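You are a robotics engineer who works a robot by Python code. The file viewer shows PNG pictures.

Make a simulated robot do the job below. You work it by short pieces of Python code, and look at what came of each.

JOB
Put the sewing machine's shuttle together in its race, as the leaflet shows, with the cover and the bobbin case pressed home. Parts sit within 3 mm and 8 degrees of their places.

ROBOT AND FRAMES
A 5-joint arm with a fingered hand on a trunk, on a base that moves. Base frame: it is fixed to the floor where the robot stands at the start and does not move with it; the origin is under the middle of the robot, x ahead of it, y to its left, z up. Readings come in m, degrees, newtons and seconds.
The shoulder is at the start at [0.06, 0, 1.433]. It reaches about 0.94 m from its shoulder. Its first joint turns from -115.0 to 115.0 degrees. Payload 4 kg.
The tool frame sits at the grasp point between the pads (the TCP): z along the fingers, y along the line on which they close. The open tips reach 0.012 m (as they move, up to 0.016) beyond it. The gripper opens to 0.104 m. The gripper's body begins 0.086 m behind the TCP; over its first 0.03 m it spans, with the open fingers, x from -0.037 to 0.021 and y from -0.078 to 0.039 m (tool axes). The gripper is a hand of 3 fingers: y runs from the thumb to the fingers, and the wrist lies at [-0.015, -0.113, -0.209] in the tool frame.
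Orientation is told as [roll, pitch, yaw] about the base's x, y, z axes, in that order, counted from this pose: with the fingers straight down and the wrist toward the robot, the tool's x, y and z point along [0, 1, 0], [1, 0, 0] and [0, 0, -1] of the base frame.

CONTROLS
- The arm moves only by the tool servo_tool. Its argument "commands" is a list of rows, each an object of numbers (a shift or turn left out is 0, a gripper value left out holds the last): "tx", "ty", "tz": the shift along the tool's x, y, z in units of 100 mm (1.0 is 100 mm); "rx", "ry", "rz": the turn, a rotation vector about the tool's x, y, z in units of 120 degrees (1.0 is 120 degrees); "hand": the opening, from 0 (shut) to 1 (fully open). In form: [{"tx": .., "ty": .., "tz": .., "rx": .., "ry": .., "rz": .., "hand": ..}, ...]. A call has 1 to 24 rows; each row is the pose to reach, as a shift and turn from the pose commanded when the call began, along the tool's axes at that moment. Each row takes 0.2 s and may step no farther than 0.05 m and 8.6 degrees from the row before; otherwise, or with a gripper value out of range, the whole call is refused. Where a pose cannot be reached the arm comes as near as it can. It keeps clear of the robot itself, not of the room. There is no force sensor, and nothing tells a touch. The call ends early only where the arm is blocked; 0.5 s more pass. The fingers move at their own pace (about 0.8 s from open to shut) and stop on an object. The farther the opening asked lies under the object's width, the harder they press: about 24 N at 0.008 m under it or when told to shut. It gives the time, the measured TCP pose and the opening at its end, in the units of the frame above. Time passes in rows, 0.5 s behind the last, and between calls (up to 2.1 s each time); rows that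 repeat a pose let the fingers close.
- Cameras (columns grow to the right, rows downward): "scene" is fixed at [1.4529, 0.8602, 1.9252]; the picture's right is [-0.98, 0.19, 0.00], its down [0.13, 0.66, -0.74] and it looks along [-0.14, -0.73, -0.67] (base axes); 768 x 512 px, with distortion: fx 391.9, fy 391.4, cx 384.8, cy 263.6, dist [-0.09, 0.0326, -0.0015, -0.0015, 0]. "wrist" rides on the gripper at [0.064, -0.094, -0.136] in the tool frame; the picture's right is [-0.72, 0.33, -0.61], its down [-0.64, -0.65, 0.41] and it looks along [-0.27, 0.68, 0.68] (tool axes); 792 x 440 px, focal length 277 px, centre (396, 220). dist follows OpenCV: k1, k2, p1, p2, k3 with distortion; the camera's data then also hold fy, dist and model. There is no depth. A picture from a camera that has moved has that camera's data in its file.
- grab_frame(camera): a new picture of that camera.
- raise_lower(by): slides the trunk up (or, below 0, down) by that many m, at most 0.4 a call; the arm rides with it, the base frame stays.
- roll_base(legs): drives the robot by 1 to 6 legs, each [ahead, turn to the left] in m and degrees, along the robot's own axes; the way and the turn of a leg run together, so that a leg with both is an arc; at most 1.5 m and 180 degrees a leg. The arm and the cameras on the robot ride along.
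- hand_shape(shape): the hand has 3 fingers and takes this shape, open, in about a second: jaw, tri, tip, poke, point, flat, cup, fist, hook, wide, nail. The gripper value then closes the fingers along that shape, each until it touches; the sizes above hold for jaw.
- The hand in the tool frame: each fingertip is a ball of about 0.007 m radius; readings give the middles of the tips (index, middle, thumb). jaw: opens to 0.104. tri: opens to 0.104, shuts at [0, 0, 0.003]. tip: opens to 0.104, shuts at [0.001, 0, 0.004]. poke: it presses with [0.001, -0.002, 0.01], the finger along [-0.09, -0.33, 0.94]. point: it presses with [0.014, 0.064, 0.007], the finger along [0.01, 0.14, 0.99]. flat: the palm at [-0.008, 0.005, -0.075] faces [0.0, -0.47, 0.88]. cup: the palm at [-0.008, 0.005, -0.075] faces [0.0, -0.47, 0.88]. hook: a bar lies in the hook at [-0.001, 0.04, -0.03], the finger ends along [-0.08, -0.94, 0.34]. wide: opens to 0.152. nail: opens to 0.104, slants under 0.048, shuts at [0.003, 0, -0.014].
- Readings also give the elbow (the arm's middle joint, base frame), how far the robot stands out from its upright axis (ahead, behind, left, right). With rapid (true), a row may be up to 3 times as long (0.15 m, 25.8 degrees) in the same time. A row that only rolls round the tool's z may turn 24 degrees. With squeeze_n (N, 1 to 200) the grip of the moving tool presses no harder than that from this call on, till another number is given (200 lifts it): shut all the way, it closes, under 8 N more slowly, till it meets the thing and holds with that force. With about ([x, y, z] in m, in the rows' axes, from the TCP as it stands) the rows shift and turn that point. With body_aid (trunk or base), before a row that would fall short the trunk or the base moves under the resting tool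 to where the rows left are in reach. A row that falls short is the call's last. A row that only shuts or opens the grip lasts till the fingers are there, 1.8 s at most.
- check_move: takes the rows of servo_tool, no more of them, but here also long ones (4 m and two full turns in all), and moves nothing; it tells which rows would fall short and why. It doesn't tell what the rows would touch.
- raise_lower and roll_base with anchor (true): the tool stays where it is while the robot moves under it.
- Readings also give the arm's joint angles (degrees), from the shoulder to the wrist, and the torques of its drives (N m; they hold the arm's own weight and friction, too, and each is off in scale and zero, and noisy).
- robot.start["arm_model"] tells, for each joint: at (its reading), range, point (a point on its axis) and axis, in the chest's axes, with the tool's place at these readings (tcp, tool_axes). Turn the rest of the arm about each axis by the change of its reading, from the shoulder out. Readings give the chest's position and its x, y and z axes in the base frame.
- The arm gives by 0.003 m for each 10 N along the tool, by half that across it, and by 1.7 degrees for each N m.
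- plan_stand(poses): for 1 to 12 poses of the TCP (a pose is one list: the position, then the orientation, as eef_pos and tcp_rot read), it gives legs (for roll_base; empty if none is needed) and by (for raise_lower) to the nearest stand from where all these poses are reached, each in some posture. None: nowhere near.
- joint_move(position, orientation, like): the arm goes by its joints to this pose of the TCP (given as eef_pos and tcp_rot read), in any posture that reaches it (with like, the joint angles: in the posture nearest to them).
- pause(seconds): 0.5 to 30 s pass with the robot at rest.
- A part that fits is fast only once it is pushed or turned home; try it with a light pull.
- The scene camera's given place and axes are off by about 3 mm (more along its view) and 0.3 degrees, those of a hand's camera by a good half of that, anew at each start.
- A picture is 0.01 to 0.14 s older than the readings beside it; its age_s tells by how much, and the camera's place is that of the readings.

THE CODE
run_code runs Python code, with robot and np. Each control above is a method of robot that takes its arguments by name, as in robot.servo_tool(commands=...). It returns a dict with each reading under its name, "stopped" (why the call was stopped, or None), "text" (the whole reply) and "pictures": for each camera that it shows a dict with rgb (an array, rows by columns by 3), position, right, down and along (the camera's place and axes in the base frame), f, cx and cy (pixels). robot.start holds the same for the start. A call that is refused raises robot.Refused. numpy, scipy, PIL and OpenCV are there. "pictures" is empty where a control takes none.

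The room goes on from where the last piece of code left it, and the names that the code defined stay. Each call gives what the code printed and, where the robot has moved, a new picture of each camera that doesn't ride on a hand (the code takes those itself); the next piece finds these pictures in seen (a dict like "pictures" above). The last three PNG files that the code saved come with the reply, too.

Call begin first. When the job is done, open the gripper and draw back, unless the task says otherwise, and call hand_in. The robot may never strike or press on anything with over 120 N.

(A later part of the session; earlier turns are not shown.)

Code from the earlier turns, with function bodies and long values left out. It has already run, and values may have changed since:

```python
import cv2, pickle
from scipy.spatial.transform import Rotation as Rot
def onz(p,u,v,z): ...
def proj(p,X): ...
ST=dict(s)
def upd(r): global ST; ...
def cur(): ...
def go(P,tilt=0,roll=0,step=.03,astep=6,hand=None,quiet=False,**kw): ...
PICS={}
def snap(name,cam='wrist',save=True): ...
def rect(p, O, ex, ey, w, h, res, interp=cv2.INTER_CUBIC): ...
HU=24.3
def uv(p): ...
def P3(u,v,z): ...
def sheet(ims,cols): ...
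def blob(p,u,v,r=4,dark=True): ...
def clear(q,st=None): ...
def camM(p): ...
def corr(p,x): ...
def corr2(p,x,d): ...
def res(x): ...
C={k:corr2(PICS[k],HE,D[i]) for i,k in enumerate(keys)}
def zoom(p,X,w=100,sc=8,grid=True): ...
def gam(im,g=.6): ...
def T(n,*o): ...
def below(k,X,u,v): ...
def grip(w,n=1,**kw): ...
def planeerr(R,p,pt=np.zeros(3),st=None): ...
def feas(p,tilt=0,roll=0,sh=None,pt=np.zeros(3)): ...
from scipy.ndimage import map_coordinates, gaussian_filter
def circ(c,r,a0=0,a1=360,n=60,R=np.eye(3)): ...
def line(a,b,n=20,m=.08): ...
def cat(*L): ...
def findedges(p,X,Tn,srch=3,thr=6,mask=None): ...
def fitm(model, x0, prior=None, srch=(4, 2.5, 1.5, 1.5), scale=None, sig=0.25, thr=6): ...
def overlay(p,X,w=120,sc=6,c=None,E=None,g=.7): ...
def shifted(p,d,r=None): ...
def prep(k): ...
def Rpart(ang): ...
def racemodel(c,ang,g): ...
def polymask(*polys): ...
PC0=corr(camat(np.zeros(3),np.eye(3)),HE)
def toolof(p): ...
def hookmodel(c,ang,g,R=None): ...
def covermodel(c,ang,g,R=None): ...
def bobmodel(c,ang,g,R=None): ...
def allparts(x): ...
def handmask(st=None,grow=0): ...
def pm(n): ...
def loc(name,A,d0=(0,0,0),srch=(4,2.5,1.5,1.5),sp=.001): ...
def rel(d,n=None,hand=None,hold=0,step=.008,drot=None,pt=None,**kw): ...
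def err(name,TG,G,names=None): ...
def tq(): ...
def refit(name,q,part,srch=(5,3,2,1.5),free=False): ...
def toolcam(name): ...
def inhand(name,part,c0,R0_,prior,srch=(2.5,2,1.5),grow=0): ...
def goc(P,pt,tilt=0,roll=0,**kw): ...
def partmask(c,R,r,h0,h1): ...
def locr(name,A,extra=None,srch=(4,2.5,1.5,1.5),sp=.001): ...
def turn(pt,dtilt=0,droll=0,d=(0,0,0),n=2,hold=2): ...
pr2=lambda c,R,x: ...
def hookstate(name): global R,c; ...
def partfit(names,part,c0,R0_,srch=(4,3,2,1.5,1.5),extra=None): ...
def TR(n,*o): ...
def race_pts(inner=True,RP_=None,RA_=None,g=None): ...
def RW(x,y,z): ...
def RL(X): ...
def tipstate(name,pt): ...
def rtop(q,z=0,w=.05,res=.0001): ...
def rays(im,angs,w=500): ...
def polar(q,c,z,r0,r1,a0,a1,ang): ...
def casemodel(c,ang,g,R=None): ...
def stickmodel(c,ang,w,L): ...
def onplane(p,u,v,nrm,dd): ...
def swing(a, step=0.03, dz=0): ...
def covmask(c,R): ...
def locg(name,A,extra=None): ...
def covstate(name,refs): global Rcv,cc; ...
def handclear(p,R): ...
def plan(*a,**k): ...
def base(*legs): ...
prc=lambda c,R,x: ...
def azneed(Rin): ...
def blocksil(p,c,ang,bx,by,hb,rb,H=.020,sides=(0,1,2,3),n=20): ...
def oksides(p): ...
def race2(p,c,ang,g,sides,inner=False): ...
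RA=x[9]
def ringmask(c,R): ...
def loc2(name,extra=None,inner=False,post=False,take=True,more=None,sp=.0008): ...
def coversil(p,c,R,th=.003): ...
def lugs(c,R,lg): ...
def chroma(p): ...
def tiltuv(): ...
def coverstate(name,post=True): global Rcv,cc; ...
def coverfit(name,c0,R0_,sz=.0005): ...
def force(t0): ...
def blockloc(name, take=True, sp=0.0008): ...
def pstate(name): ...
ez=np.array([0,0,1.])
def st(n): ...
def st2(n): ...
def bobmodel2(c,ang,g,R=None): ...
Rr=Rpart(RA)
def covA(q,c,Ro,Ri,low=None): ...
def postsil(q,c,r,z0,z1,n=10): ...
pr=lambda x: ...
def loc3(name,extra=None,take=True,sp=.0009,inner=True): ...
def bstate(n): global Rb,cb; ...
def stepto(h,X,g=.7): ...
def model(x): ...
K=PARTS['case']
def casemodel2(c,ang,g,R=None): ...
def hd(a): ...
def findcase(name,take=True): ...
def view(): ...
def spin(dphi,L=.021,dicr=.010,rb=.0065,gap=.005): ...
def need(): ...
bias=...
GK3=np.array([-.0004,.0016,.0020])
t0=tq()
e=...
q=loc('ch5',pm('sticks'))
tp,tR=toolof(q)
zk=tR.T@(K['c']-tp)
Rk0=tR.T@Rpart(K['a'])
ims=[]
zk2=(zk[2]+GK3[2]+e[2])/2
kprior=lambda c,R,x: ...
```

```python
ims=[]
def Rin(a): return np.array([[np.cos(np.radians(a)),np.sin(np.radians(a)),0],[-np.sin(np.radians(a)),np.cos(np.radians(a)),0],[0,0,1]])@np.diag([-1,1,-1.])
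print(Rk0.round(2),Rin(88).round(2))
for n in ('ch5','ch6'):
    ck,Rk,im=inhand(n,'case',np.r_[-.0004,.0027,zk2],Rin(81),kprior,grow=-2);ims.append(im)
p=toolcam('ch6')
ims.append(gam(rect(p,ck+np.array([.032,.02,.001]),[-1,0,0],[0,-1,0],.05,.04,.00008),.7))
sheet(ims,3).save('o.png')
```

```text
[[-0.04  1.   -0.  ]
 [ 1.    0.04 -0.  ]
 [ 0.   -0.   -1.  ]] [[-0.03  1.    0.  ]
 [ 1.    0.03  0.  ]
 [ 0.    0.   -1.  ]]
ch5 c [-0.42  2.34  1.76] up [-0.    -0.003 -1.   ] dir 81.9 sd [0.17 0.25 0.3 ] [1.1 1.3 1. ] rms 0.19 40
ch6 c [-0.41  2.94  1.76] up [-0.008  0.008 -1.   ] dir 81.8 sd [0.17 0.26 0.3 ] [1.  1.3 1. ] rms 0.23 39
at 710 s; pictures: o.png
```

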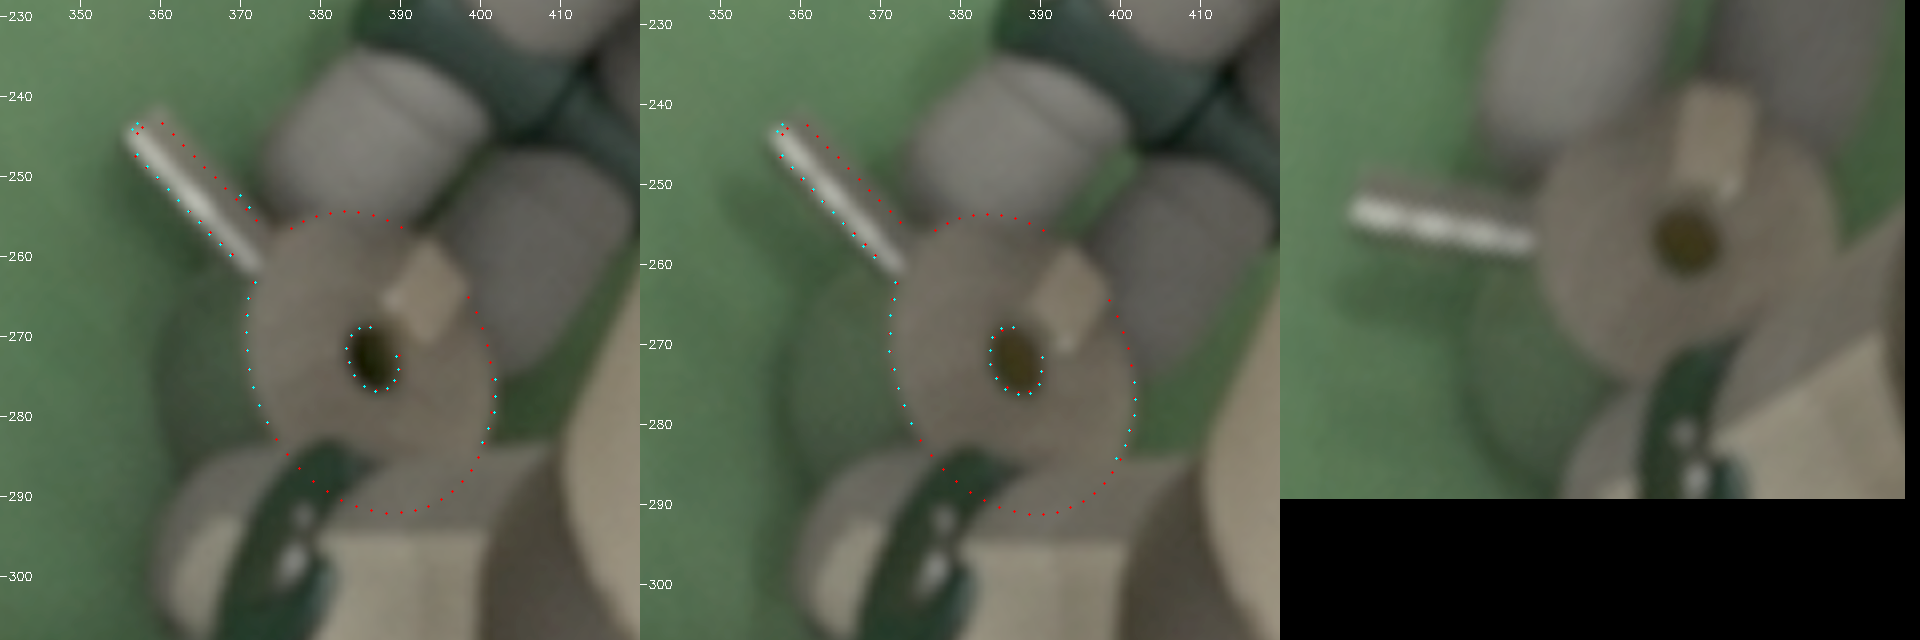

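```python
def kin(n,a0,ims,take=True,cy=.002):
    global ck,Rk
    if take: snap(n,save=False)
    # find the finger's highlight line first, then fit
    p=toolcam(n);best=None
    ck,Rk,im=inhand(n,'case',np.r_[-.0004,cy,zk2],Rin(a0),lambda c,R,x:np.r_[(c[2]-zk2)/.0003,x[3:5]/.01,x[5]/.002],srch=(3,2,1.5),grow=-2) if False else (ck,Rk,None)
    A=np.arange(70,105,.1);rr=np.linspace(.015,.025,15);G=p['rgb'].astype(float)[...,2]
    hc=np.array(blob(p,*proj(p,np.r_[-.0004,cy,zk2])[0],5,True));c=np.array(onz(p,*hc,zk2)).reshape(3)
    def sc(a):
        R=Rin(a);P=c+rr[:,None]*R[:,1]+R[:,0]*0+np.array([0,0,.0013]);n_=np.array([np.cos(np.radians(a)),-np.sin(np.radians(a)),0]);u=proj(p,P+n_*.0016);return map_coordinates(G,[u[:,1],u[:,0]],order=3).mean()
    a=A[np.argmax([sc(a) for a in A])]
    ck,Rk,im=inhand(n,'case',c,Rin(a),kprior,srch=(1.5,1.5),grow=-2);ims.append(im);print('    highlight angle',round(a,1),'hole',(c*1000).round(2),'open',PICS[n]['st']['opening']);return a
ims=[]
for n in ('ch4','ch5','ch6'): kin(n,85,[],take=False)
rel(-ez*.009,step=.003,hold=1);rel(-ez*.003,step=.0015,hold=1)
snap('ci0',save=False);q=loc('ci0',pm('sticks'));tp,tR=toolof(q);print('top z',(tp+tR@ck)[2]);kin('ci0',82,ims,take=False)
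sheet(ims,3).save('o.png')
```

```text
ch4 c [-0.45  1.21  1.76] up [ 0.006 -0.004 -1.   ] dir 87.0 sd [0.15 0.22 0.29] [0.8 0.7 0.8] rms 0.15 70
    highlight angle 85.4 hole [-0.33  0.93  1.78] open 0.0316
ch5 c [-0.42  2.35  1.75] up [-0.001 -0.01  -1.   ] dir 81.7 sd [0.17 0.25 0.3 ] [1.1 1.3 1. ] rms 0.26 46
    highlight angle 78.5 hole [-0.24  2.14  1.78] open 0.0185
ch6 c [-0.4   2.95  1.76] up [-0.006  0.012 -1.   ] dir 81.7 sd [0.17 0.26 0.3 ] [1.  1.2 1. ] rms 0.25 40
    highlight angle 78.3 hole [-0.42  2.8   1.78] open 0.0194
ci0 cam shift mm [-1.04  0.45  1.19] sd [0.22 0.22 0.23] rms 0.35 66
top z 0.8379468781938062
ci0 c [-0.39  2.96  1.76] up [-0.003  0.004 -1.   ] dir 81.6 sd [0.17 0.25 0.3 ] [1.  1.2 0.9] rms 0.2 43
    highlight angle 78.1 hole [-0.3   2.69  1.78] open 0.0194
at 712 s; pictures: scene, o.png
```

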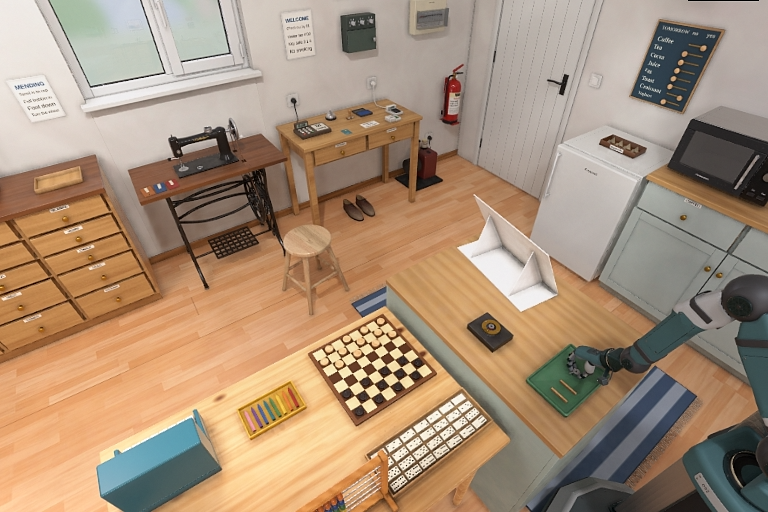

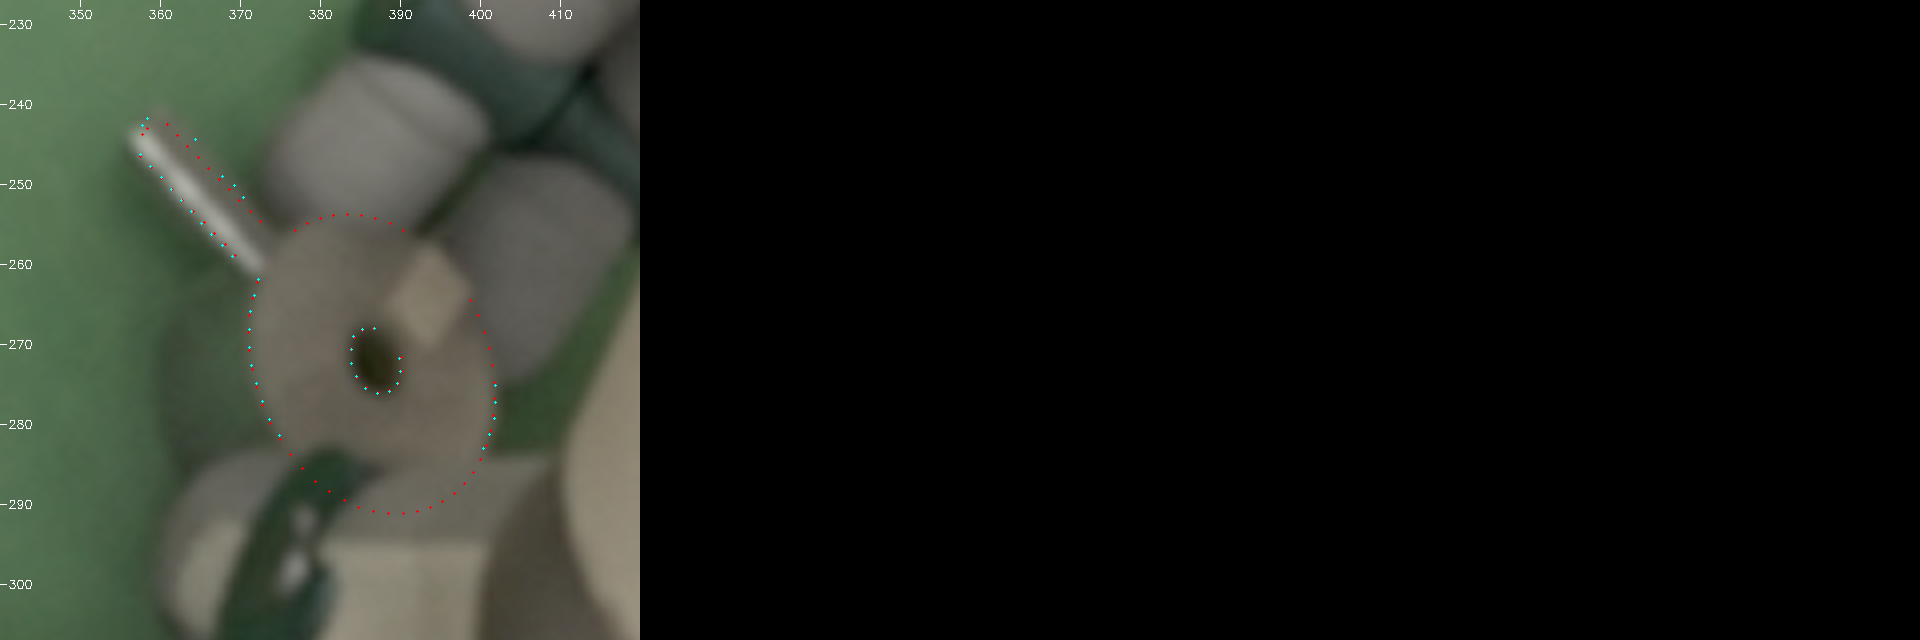

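```python
ims=[]
grip(.026,4);print(ST['fingertips']);kin('ci1',82,ims)
grip(.015,4,squeeze_n=6);print(ST['fingertips']);kin('ci2',82,ims)
grip(.026,4);print(ST['fingertips']);kin('ci3',82,ims)
sheet(ims,3).save('o.png')
```

```text
[[0.0079, 0.0187, 0.0037], [-0.0076, 0.0195, 0.004], [0.0, -0.0193, 0.0025]]
ci1 c [0.06 2.39 1.75] up [ 0.007 -0.01  -1.   ] dir 83.2 sd [0.17 0.24 0.3 ] [0.9 1.  0.9] rms 0.22 55
    highlight angle 80.5 hole [0.17 2.11 1.78] open 0.0268
[[0.0089, 0.0147, 0.004], [-0.0089, 0.0133, 0.0038], [-0.0005, -0.017, 0.0031]]
ci2 c [0.02 1.51 1.75] up [-0.001 -0.007 -1.   ] dir 80.1 sd [0.17 0.25 0.3 ] [1.1 1.1 0.9] rms 0.26 45
    highlight angle 76.9 hole [0.1  1.28 1.78] open 0.0181
[[0.0086, 0.0188, 0.0044], [-0.0092, 0.0199, 0.0046], [-0.0002, -0.0204, 0.0028]]
ci3 c [0.41 1.57 1.75] up [ 0.014 -0.007 -1.   ] dir 80.6 sd [0.16 0.23 0.29] [0.9 0.9 0.8] rms 0.19 60
    highlight angle 78.2 hole [0.56 1.27 1.78] open 0.0267
at 716 s; pictures: scene, o.png
```

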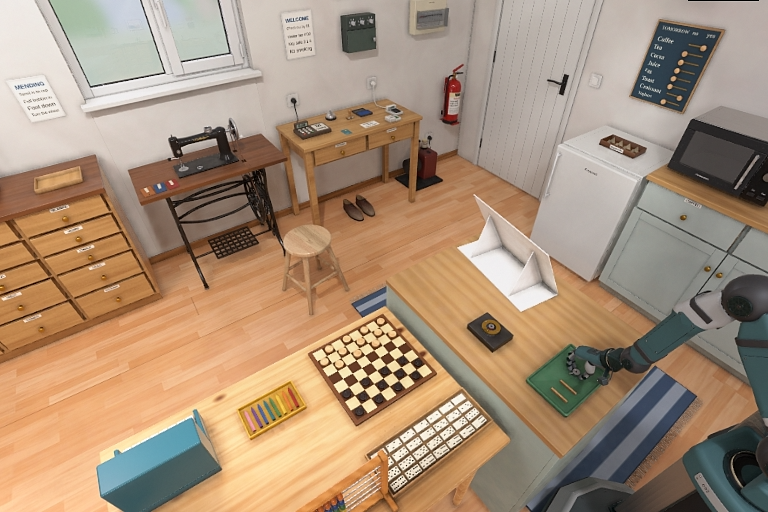

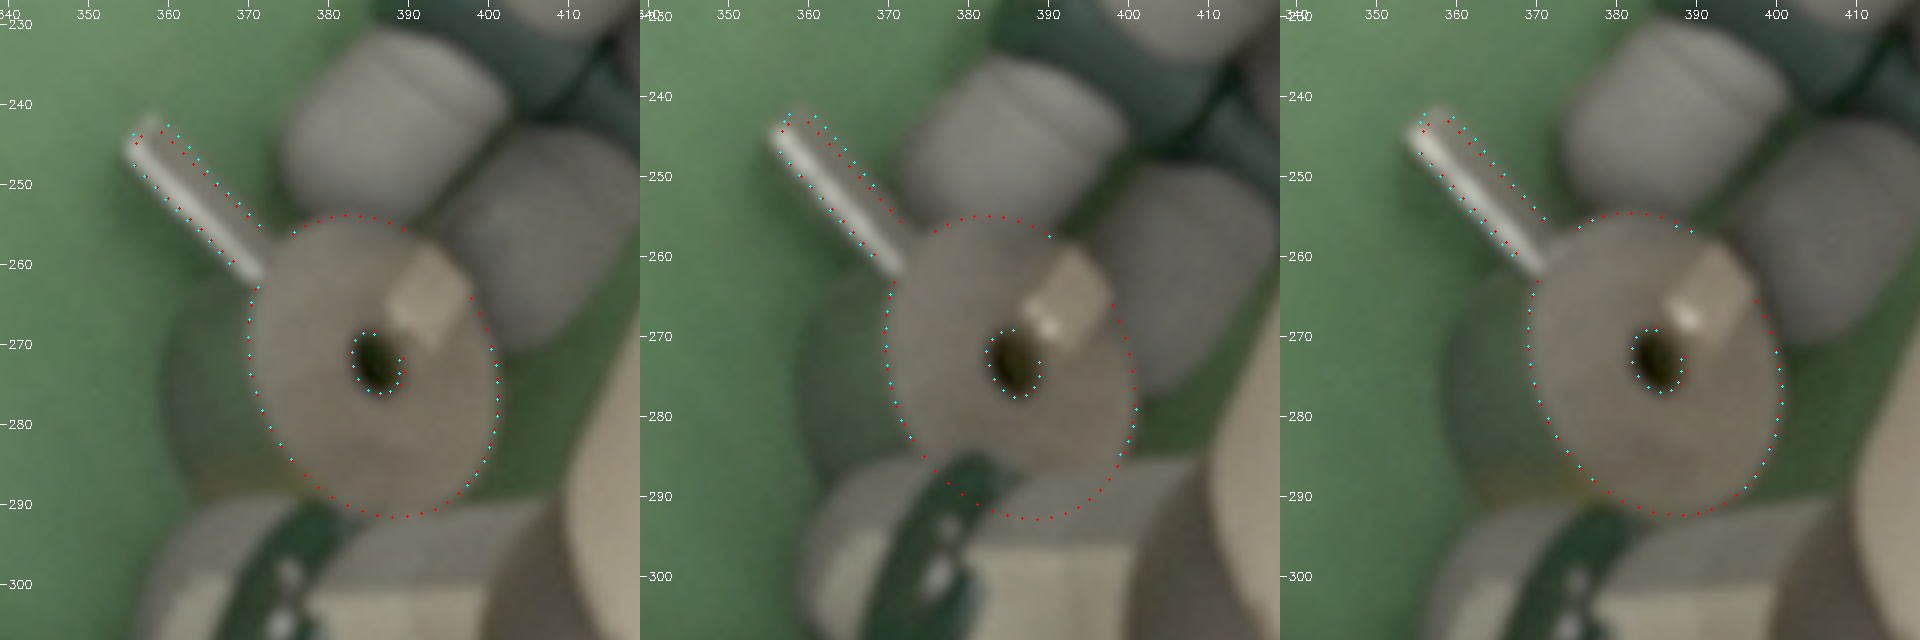

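```python
ims=[]
def kin(n,ims,take=True):
    global ck,Rk
    if take: snap(n,save=False)
    p=toolcam(n);A=np.arange(70,105,.1);rr=np.linspace(.015,.025,15);G=p['rgb'].astype(float)[...,2]
    g=gaussian_filter(p['rgb'].astype(float).sum(2),1.5)[262:284,376:398];j,i=np.unravel_index(g.argmin(),g.shape)
    hc=np.array(blob(p,376+i,262+j,5,True));c=np.array(onz(p,*hc,zk2)).reshape(3)
    def sc(a):
        R=Rin(a);P=c+rr[:,None]*R[:,1]+np.array([0,0,.0013]);n_=np.array([np.cos(np.radians(a)),-np.sin(np.radians(a)),0]);u=proj(p,P+n_*.0016);return map_coordinates(G,[u[:,1],u[:,0]],order=3).mean()
    a=A[np.argmax([sc(a) for a in A])]
    ck,Rk,im=inhand(n,'case',c,Rin(a+2),kprior,srch=(1.5,1.5),grow=-2);ims.append(im);print('    highlight angle',round(a,1),'open',PICS[n]['st']['opening']);return np.degrees(np.arctan2(Rk[0,1],Rk[1,1]))
Rc=cur()[1]
grip(.030,3)
rel(Rc@np.array([-.0017,-.001,0]),step=.001,hold=1);kin('ci4',ims)
grip(.015,4,squeeze_n=6);print(ST['fingertips']);kin('ci5',ims)
sheet(ims,3).save('o.png')
```

```text
ci4 c [1.59 2.06 1.72] up [ 0.011 -0.002 -1.   ] dir 81.3 sd [0.15 0.22 0.29] [0.8 0.7 0.7] rms 0.18 66
    highlight angle 78.4 open 0.0306
[[0.0088, 0.0169, 0.0032], [-0.0082, 0.0149, 0.0031], [0.0001, -0.0165, 0.003]]
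ci5 c [1.86 3.15 1.73] up [ 0.029  0.003 -1.   ] dir 82.2 sd [0.17 0.26 0.3 ] [1.1 1.2 1. ] rms 0.21 41
    highlight angle 79.8 open 0.0199
at 719 s; pictures: scene, o.png
```

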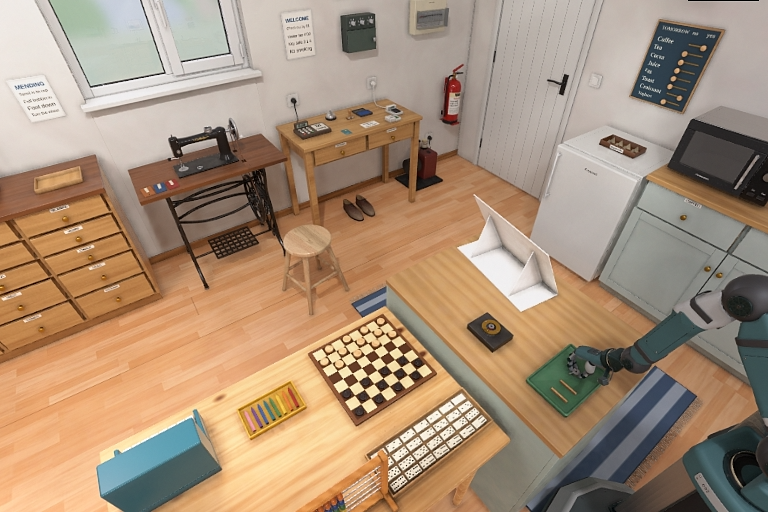

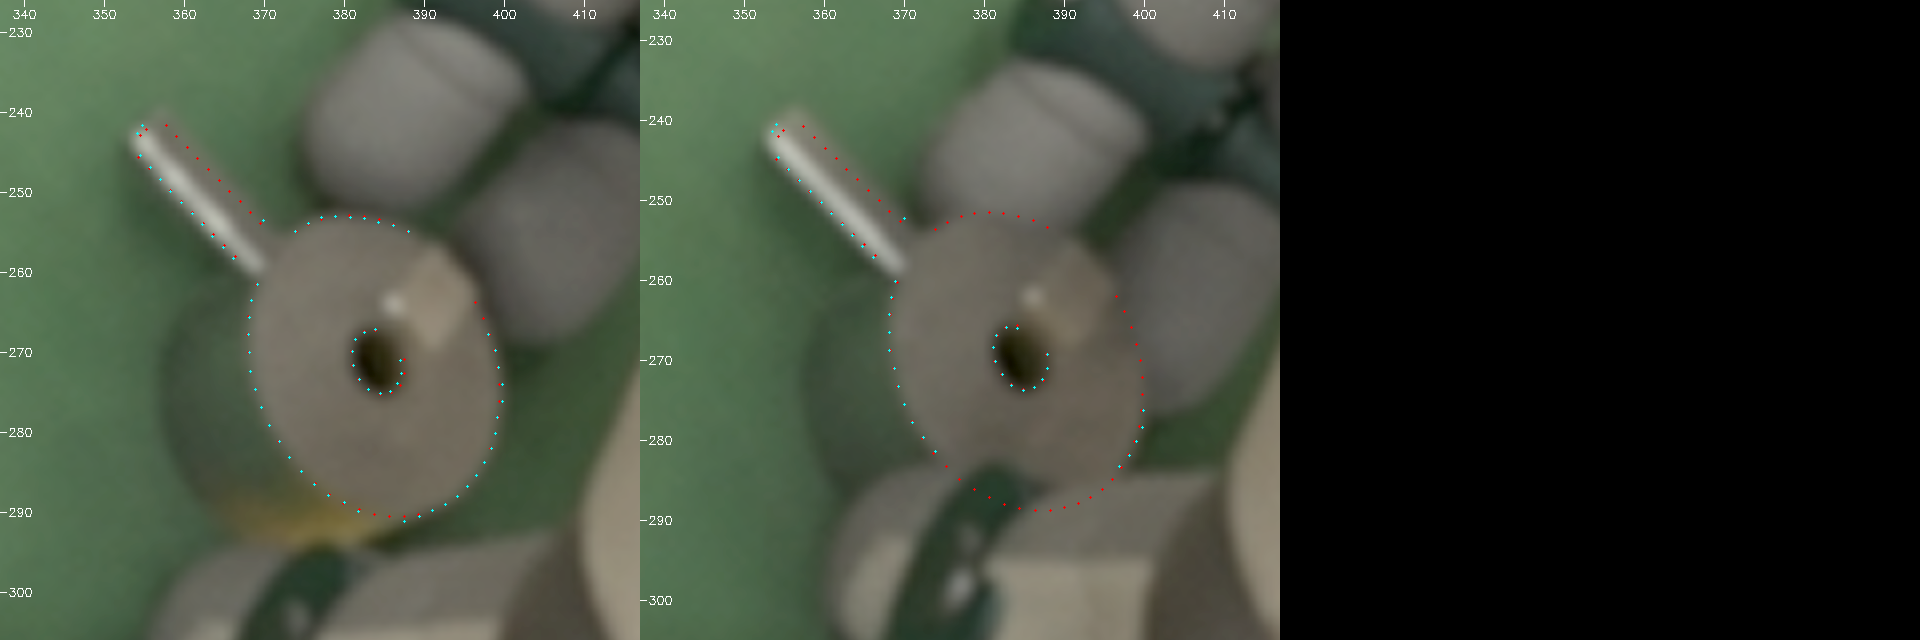

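```python
ims=[]
for k in range(4):
    grip(.030,4);a=kin('cj%da'%k,[])
    want=.0028 if a<85 else .0016
    d=np.array([ck[0]-want,ck[1]-.003,0])
    if np.abs(d).max()>.0006: rel(cur()[1]@d,step=.001,hold=1);a=kin('cj%db'%k,[])
    grip(.015,4,squeeze_n=6);a=kin('cj%dc'%k,ims);print('=====',k,round(a,1),ST['fingertips'])
    if a>86.2: break
sheet(ims,3).save('o.png')
```

```text
cj0a c [1.86 2.37 1.77] up [ 0.007 -0.    -1.   ] dir 82.6 sd [0.15 0.23 0.29] [0.8 0.9 0.7] rms 0.15 62
    highlight angle 79.8 open 0.0301
cj0b c [3.2  3.16 1.71] up [ 0.006 -0.006 -1.   ] dir 83.0 sd [0.15 0.22 0.29] [0.8 1.  0.8] rms 0.16 58
    highlight angle 79.7 open 0.03
cj0c c [3.42 2.62 1.73] up [ 0.018  0.012 -1.   ] dir 87.3 sd [0.16 0.25 0.3 ] [1.  1.2 0.9] rms 0.2 42
    highlight angle 84.7 open 0.0169
===== 0 87.3 [[0.0091, 0.0169, 0.0037], [-0.0089, 0.0143, 0.0028], [-0.0013, -0.0157, 0.0029]]
at 723 s; pictures: scene, o.png
```

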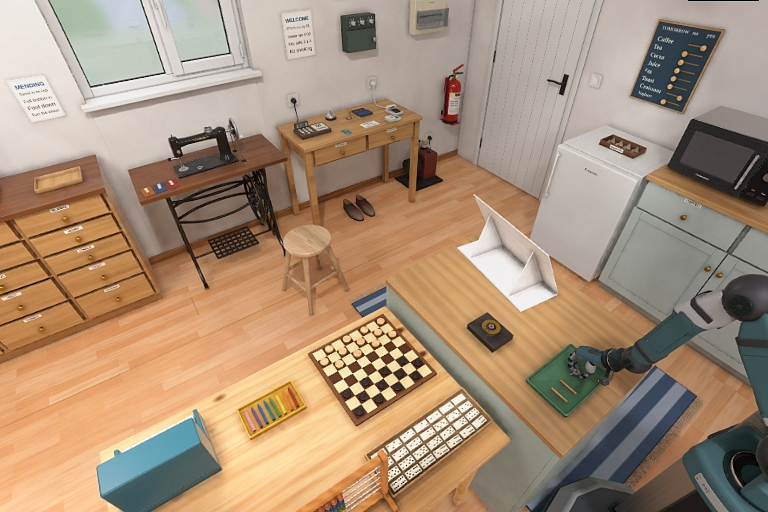

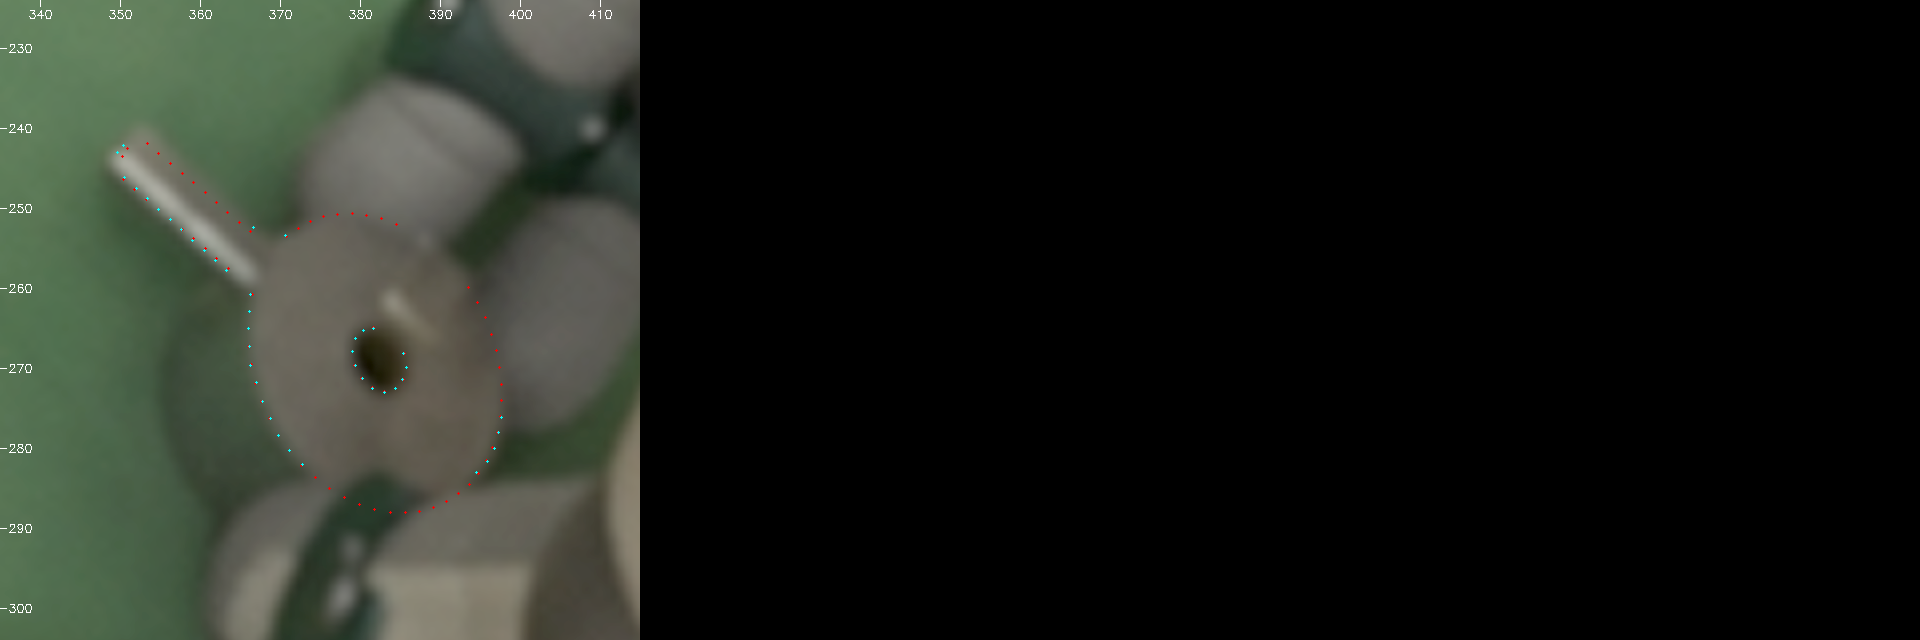

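```python
ims=[]
zs=[]
for n in ('cj0b','cj0c'):
    q=loc(n,pm('sticks'));tp,tR=toolof(q);zs.append(tp[2]-.8384)
print(np.round(zs,4));zk2=float(np.mean(zs+[zk2]));print(zk2)
kin('cj0c',ims,take=False)
rel(ez*.005,step=.002,hold=1);kin('ck0',ims)
upd(robot.pause(seconds=1.5))
rel(ez*.015,step=.005,hold=1);kin('ck1',ims);print(ST['fingertips'])
sheet(ims,3).save('o.png')
```

```text
cj0b cam shift mm [ 0.32 -0.66  1.19] sd [0.22 0.22 0.24] rms 0.39 67
cj0c cam shift mm [-0.08 -0.62  1.16] sd [0.23 0.22 0.24] rms 0.36 67
[0.0011 0.0012]
0.00137851588636091
cj0c c [3.6  2.34 1.33] up [ 0.016  0.013 -1.   ] dir 87.4 sd [0.16 0.25 0.3 ] [1.  1.2 0.9] rms 0.19 42
    highlight angle 84.7 open 0.0169
ck0 c [3.78 2.13 1.34] up [ 0.028  0.011 -1.   ] dir 88.7 sd [0.16 0.26 0.3 ] [1.1 1.3 0.9] rms 0.22 41
    highlight angle 85.9 open 0.0167
ck1 c [3.71 2.21 1.33] up [ 0.024  0.002 -1.   ] dir 88.8 sd [0.16 0.26 0.3 ] [1.1 1.3 0.9] rms 0.18 42
    highlight angle 88.3 open 0.0167
[[0.0091, 0.0169, 0.0037], [-0.0089, 0.0143, 0.0028], [-0.0013, -0.0157, 0.0029]]
at 727 s; pictures: scene, o.png
```

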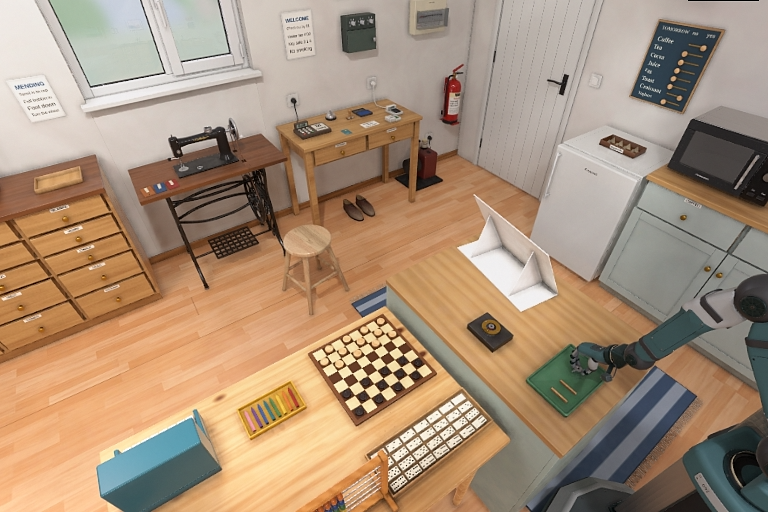

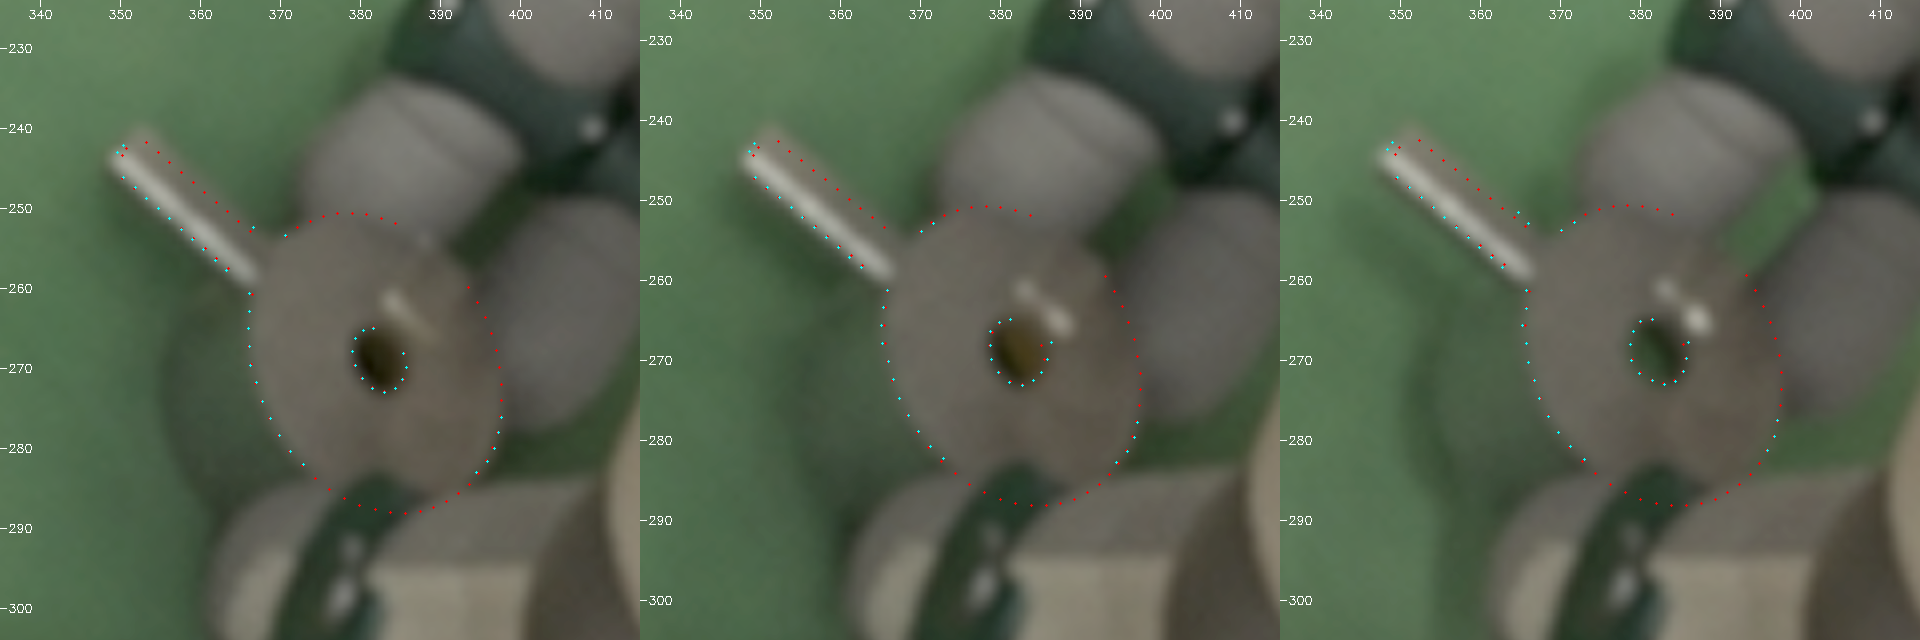

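```python
rel(ez*.035,step=.008)
go(P3(.41,-.30,.905),0,0,step=.02,quiet=True)
snap('ck2',save=False)
HK=.0132
def kfit(n,c0,R0,ims,zs=.0003,ts=.02):
    p=toolcam(n);mk=handmask(p['st'],-2);g=K['g']
    Rf=lambda x:R0@Rot.from_rotvec(x[3:6]).as_matrix()
    def model(x):
        R=Rf(x);c=x[:3];e=lambda a,b,h=-.0008:c+R@np.array([a,b,h])
        return [(p,*cat(circ(c,g[0],105,340,48,R),circ(c,g[1],40,320,14,R),circ(c-R[:,2]*HK,g[0],105,165,12,R),line(e(g[2],.014),e(g[2],.0255),10),line(e(-g[2],.014,-.0012),e(-g[2],.0255,-.0012),10)),mk)]
    x,sd,rms,n_,E=fitm(model,np.r_[c0,0,0,0],prior=lambda x:np.r_[(x[2]-zk2)/zs,(Rf(x)[:2,2])/ts,x[5]/.05],srch=(2,1.5,1.5),scale=[.001]*3+[.02]*3,thr=4)
    R=Rf(x);print(n,'c',(x[:3]*1000).round(2),'up',R[:,2].round(3),'dir',round(np.degrees(np.arctan2(R[0,1],R[1,1])),1),'sd',(sd[:3]*1000).round(2),np.degrees(sd[3:]).round(1),'rms',round(rms,2),n_)
    ims.append(overlay(p,model(x)[0][1],80,8,E=E[0],c=(375,265)));return x[:3],R
ims=[]
for n in ('cj0b','cj0c','ck1'): kfit(n,ck,Rin(83 if n=='cj0b' else 88),[])
ck,Rk=kfit('ck2',ck,Rk,ims)
GKb=ck-Rk[:,2]*HK;print(GKb)
goc(RW(0,-.5,26),GKb,0,0,step=.015)
snap('ck3',save=False);ck,Rk=kfit('ck3',ck,Rk,ims)
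sheet(ims,2).save('o.png')
```

```text
cj0b c [3.44 2.74 1.22] up [-0.003  0.006 -1.   ] dir 82.6 sd [0.14 0.19 0.28] [0.6 0.7 0.7] rms 0.21 80
cj0c c [3.63 2.22 1.29] up [-0.     0.014 -1.   ] dir 87.1 sd [0.14 0.2  0.29] [0.7 0.8 0.7] rms 0.19 63
ck1 c [3.67 2.19 1.33] up [ 0.017 -0.004 -1.   ] dir 88.4 sd [0.15 0.21 0.29] [0.8 0.8 0.7] rms 0.22 60
ck2 c [4.04 1.46 1.47] up [-0.003 -0.005 -1.   ] dir 88.8 sd [0.18 0.21 0.29] [0.8 0.8 0.7] rms 0.2 63
[0.0041 0.0015 0.0147]
t 732.6 pos [0.9264, 0.0927, 0.899] rpy [0.1, 0.1, -64.5] open 0.0144 q [69.5, 59.1, 66.9, 17.2, 0.0] base [0.541, 0.7444, 4.9] chestz 1.1435 stop None
ck3 c [4.49 1.03 1.29] up [ 0.013  0.002 -1.   ] dir 89.2 sd [0.15 0.2  0.29] [0.7 0.8 0.7] rms 0.27 65
at 733 s; pictures: scene, o.png
```

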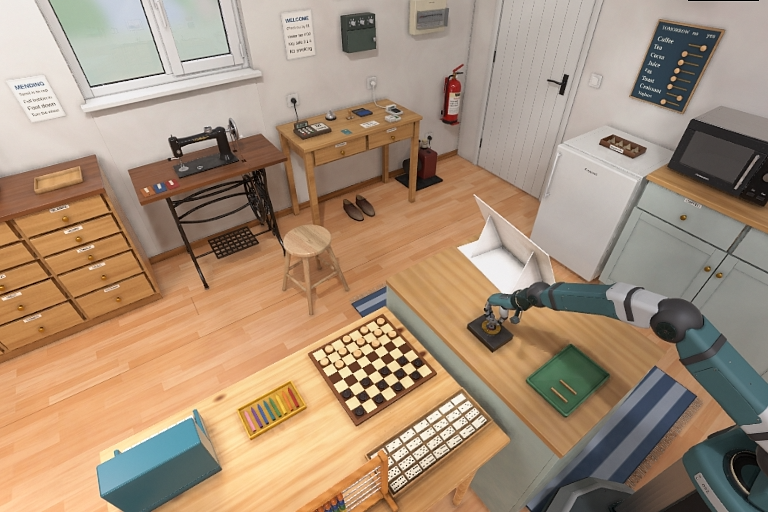

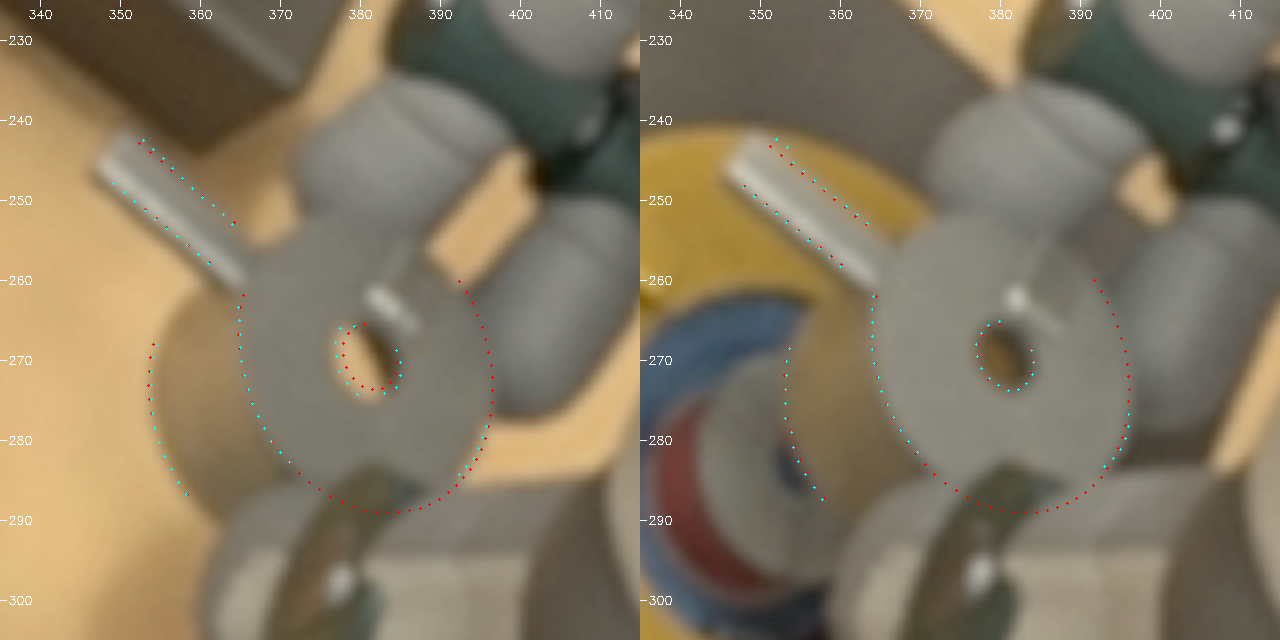

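```python
BC=np.array([0,-.5])
def kmask():
    m=partmask(ck,Rk,.0125,-HK,0).astype(np.uint8)
    pts=np.array([ck+Rk@np.array([a,b,h]) for a in (-.0025,.0025) for b in (.01,.027) for h in (0,-.0045)])
    m2=np.zeros_like(m);cv2.fillConvexPoly(m2,cv2.convexHull(proj(PC0,pts).astype(np.int32)),1)
    return (m|cv2.dilate(m2,np.ones((5,5)))).astype(bool)
def kstate(n,take=True):
    global ck,Rk
    if take: snap(n,save=False)
    ck,Rk=kfit(n,ck,Rk,[])
    q,tp,tR=loc3(n,kmask(),take=False)
    X=tp+tR@(ck-Rk[:,2]*HK);T=tp+tR@ck;Ft=tp+tR@(ck+Rk[:,1]*.024);W=Rr.T@tR@Rk
    print('   bottom',RL(X).round(2),'top',RL(T).round(2),'finger',RL(Ft).round(2),'yaw',round(np.degrees(np.arctan2(-W[0,1],W[1,1])),1),'open',ST['opening'])
    ims.append(overlay(q,q['A'][0],w=110,sc=6,c=(370,275),E=q['E']));return X
def kstep(h,X,g=.8):
    d=RW(*BC,h)-X;d[:2]*=g;rel(d,step=.004 if RL(X)[2]>12 else .002,hold=1)
ims=[]
X=kstate('ck3',take=False)
kstep(13,X,1);X=kstate('ck4');t0=tq()
kstep(8.2,X);X=kstate('ck5')
sheet(ims,3).save('o.png')
```

```text
ck3 c [4.49 1.03 1.29] up [ 0.013  0.001 -1.   ] dir 89.2 sd [0.15 0.2  0.29] [0.7 0.8 0.7] rms 0.27 65
ck3 shift [0.01 1.08 1.56] sd [0.24 0.21 0.26] rms 0.15 113 F [  9.8   0.7 -18.6]
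   bottom [-1.66  0.92 27.24] top [-1.65  1.11 40.44] finger [-2.27 25.1  40.11] yaw 1.5 open 0.0144
ck4 c [4.14 1.31 1.35] up [ 0.009 -0.004 -1.   ] dir 90.1 sd [0.15 0.21 0.29] [0.8 0.8 0.7] rms 0.32 63
ck4 shift [-0.05  2.4   0.47] sd [0.22 0.19 0.24] rms 0.17 108 F [ 10.4   0.9 -19.2]
   bottom [-0.53 -0.01 12.92] top [-0.61  0.11 26.11] finger [-1.58 24.09 25.89] yaw 2.3 open 0.0144
ck5 c [4.5  0.96 1.28] up [ 0.009  0.007 -1.   ] dir 91.3 sd [0.15 0.22 0.29] [0.8 0.9 0.7] rms 0.32 61
ck5 shift [-1.29  1.92  1.09] sd [0.22 0.19 0.23] rms 0.18 108 F [-0.6 -0.2  1.1]
   bottom [-0.11 -0.29  8.75] top [-0.03 -0.16 21.95] finger [-1.53 23.79 21.73] yaw 3.6 open 0.0145
at 735 s; pictures: scene, o.png
```

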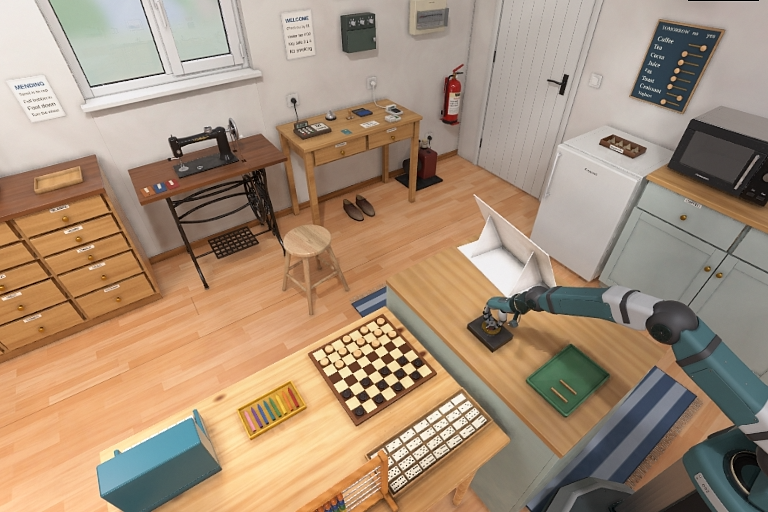

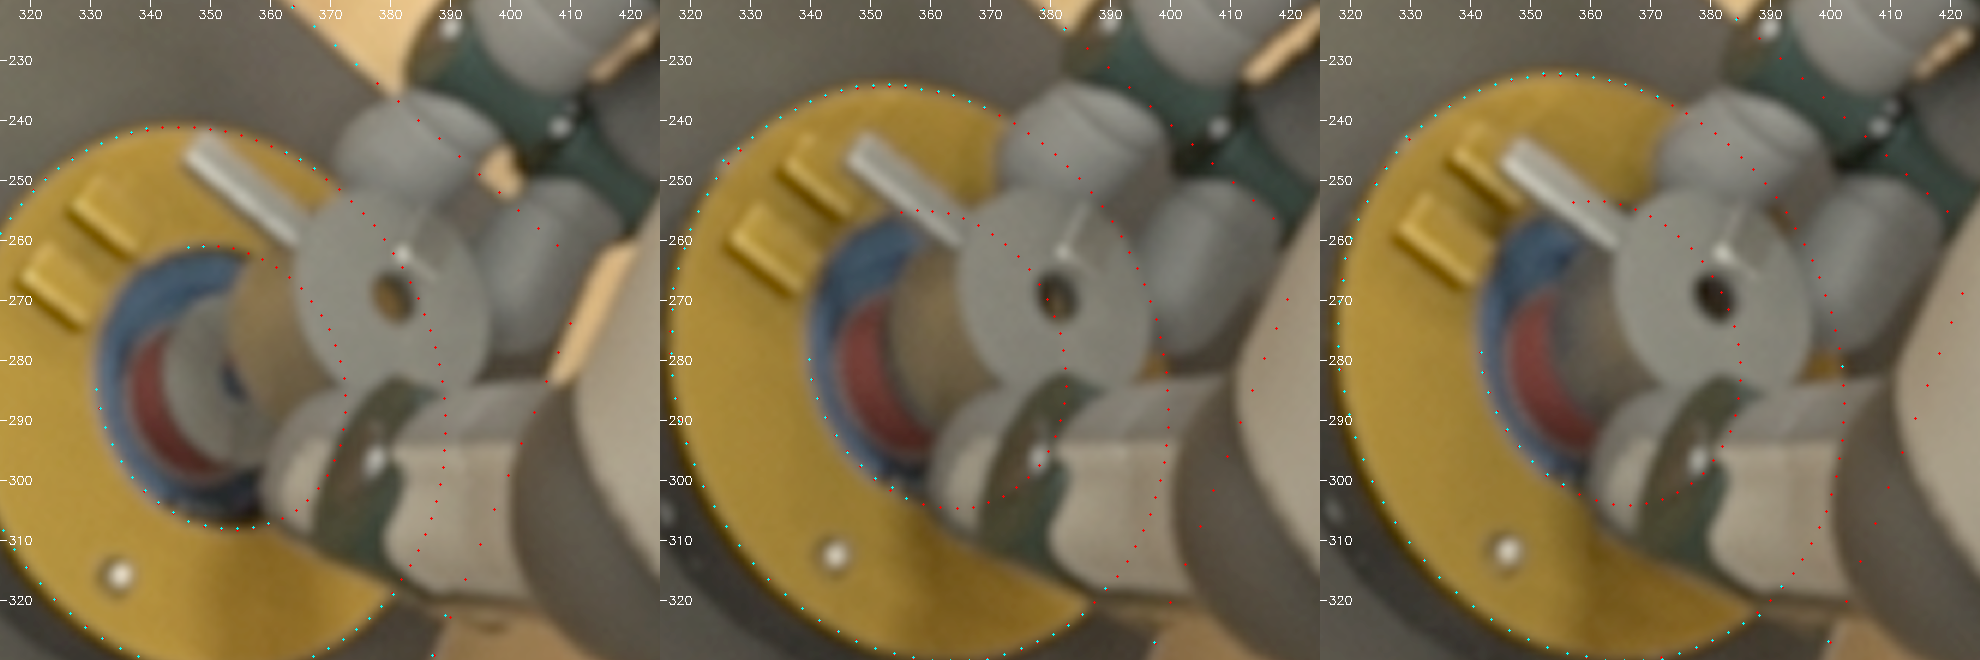

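```python
ims=[]
turn(ck-Rk[:,2]*HK,0,5);X=kstate('ck6');t0=tq()
sheet(ims,3).save('o.png')
```

```text
ck6 c [4.6  1.01 1.31] up [ 0.015  0.001 -1.   ] dir 91.2 sd [0.15 0.2  0.29] [0.8 0.8 0.7] rms 0.23 63
ck6 shift [0.68 1.41 0.95] sd [0.22 0.2  0.24] rms 0.17 103 F [-0.6 -0.1  1.1]
   bottom [-0.76 -0.36  8.57] top [-0.71 -0.8  21.77] finger [-0.44 23.18 22.57] yaw -0.6 open 0.0153
at 736 s; pictures: scene, o.png
```

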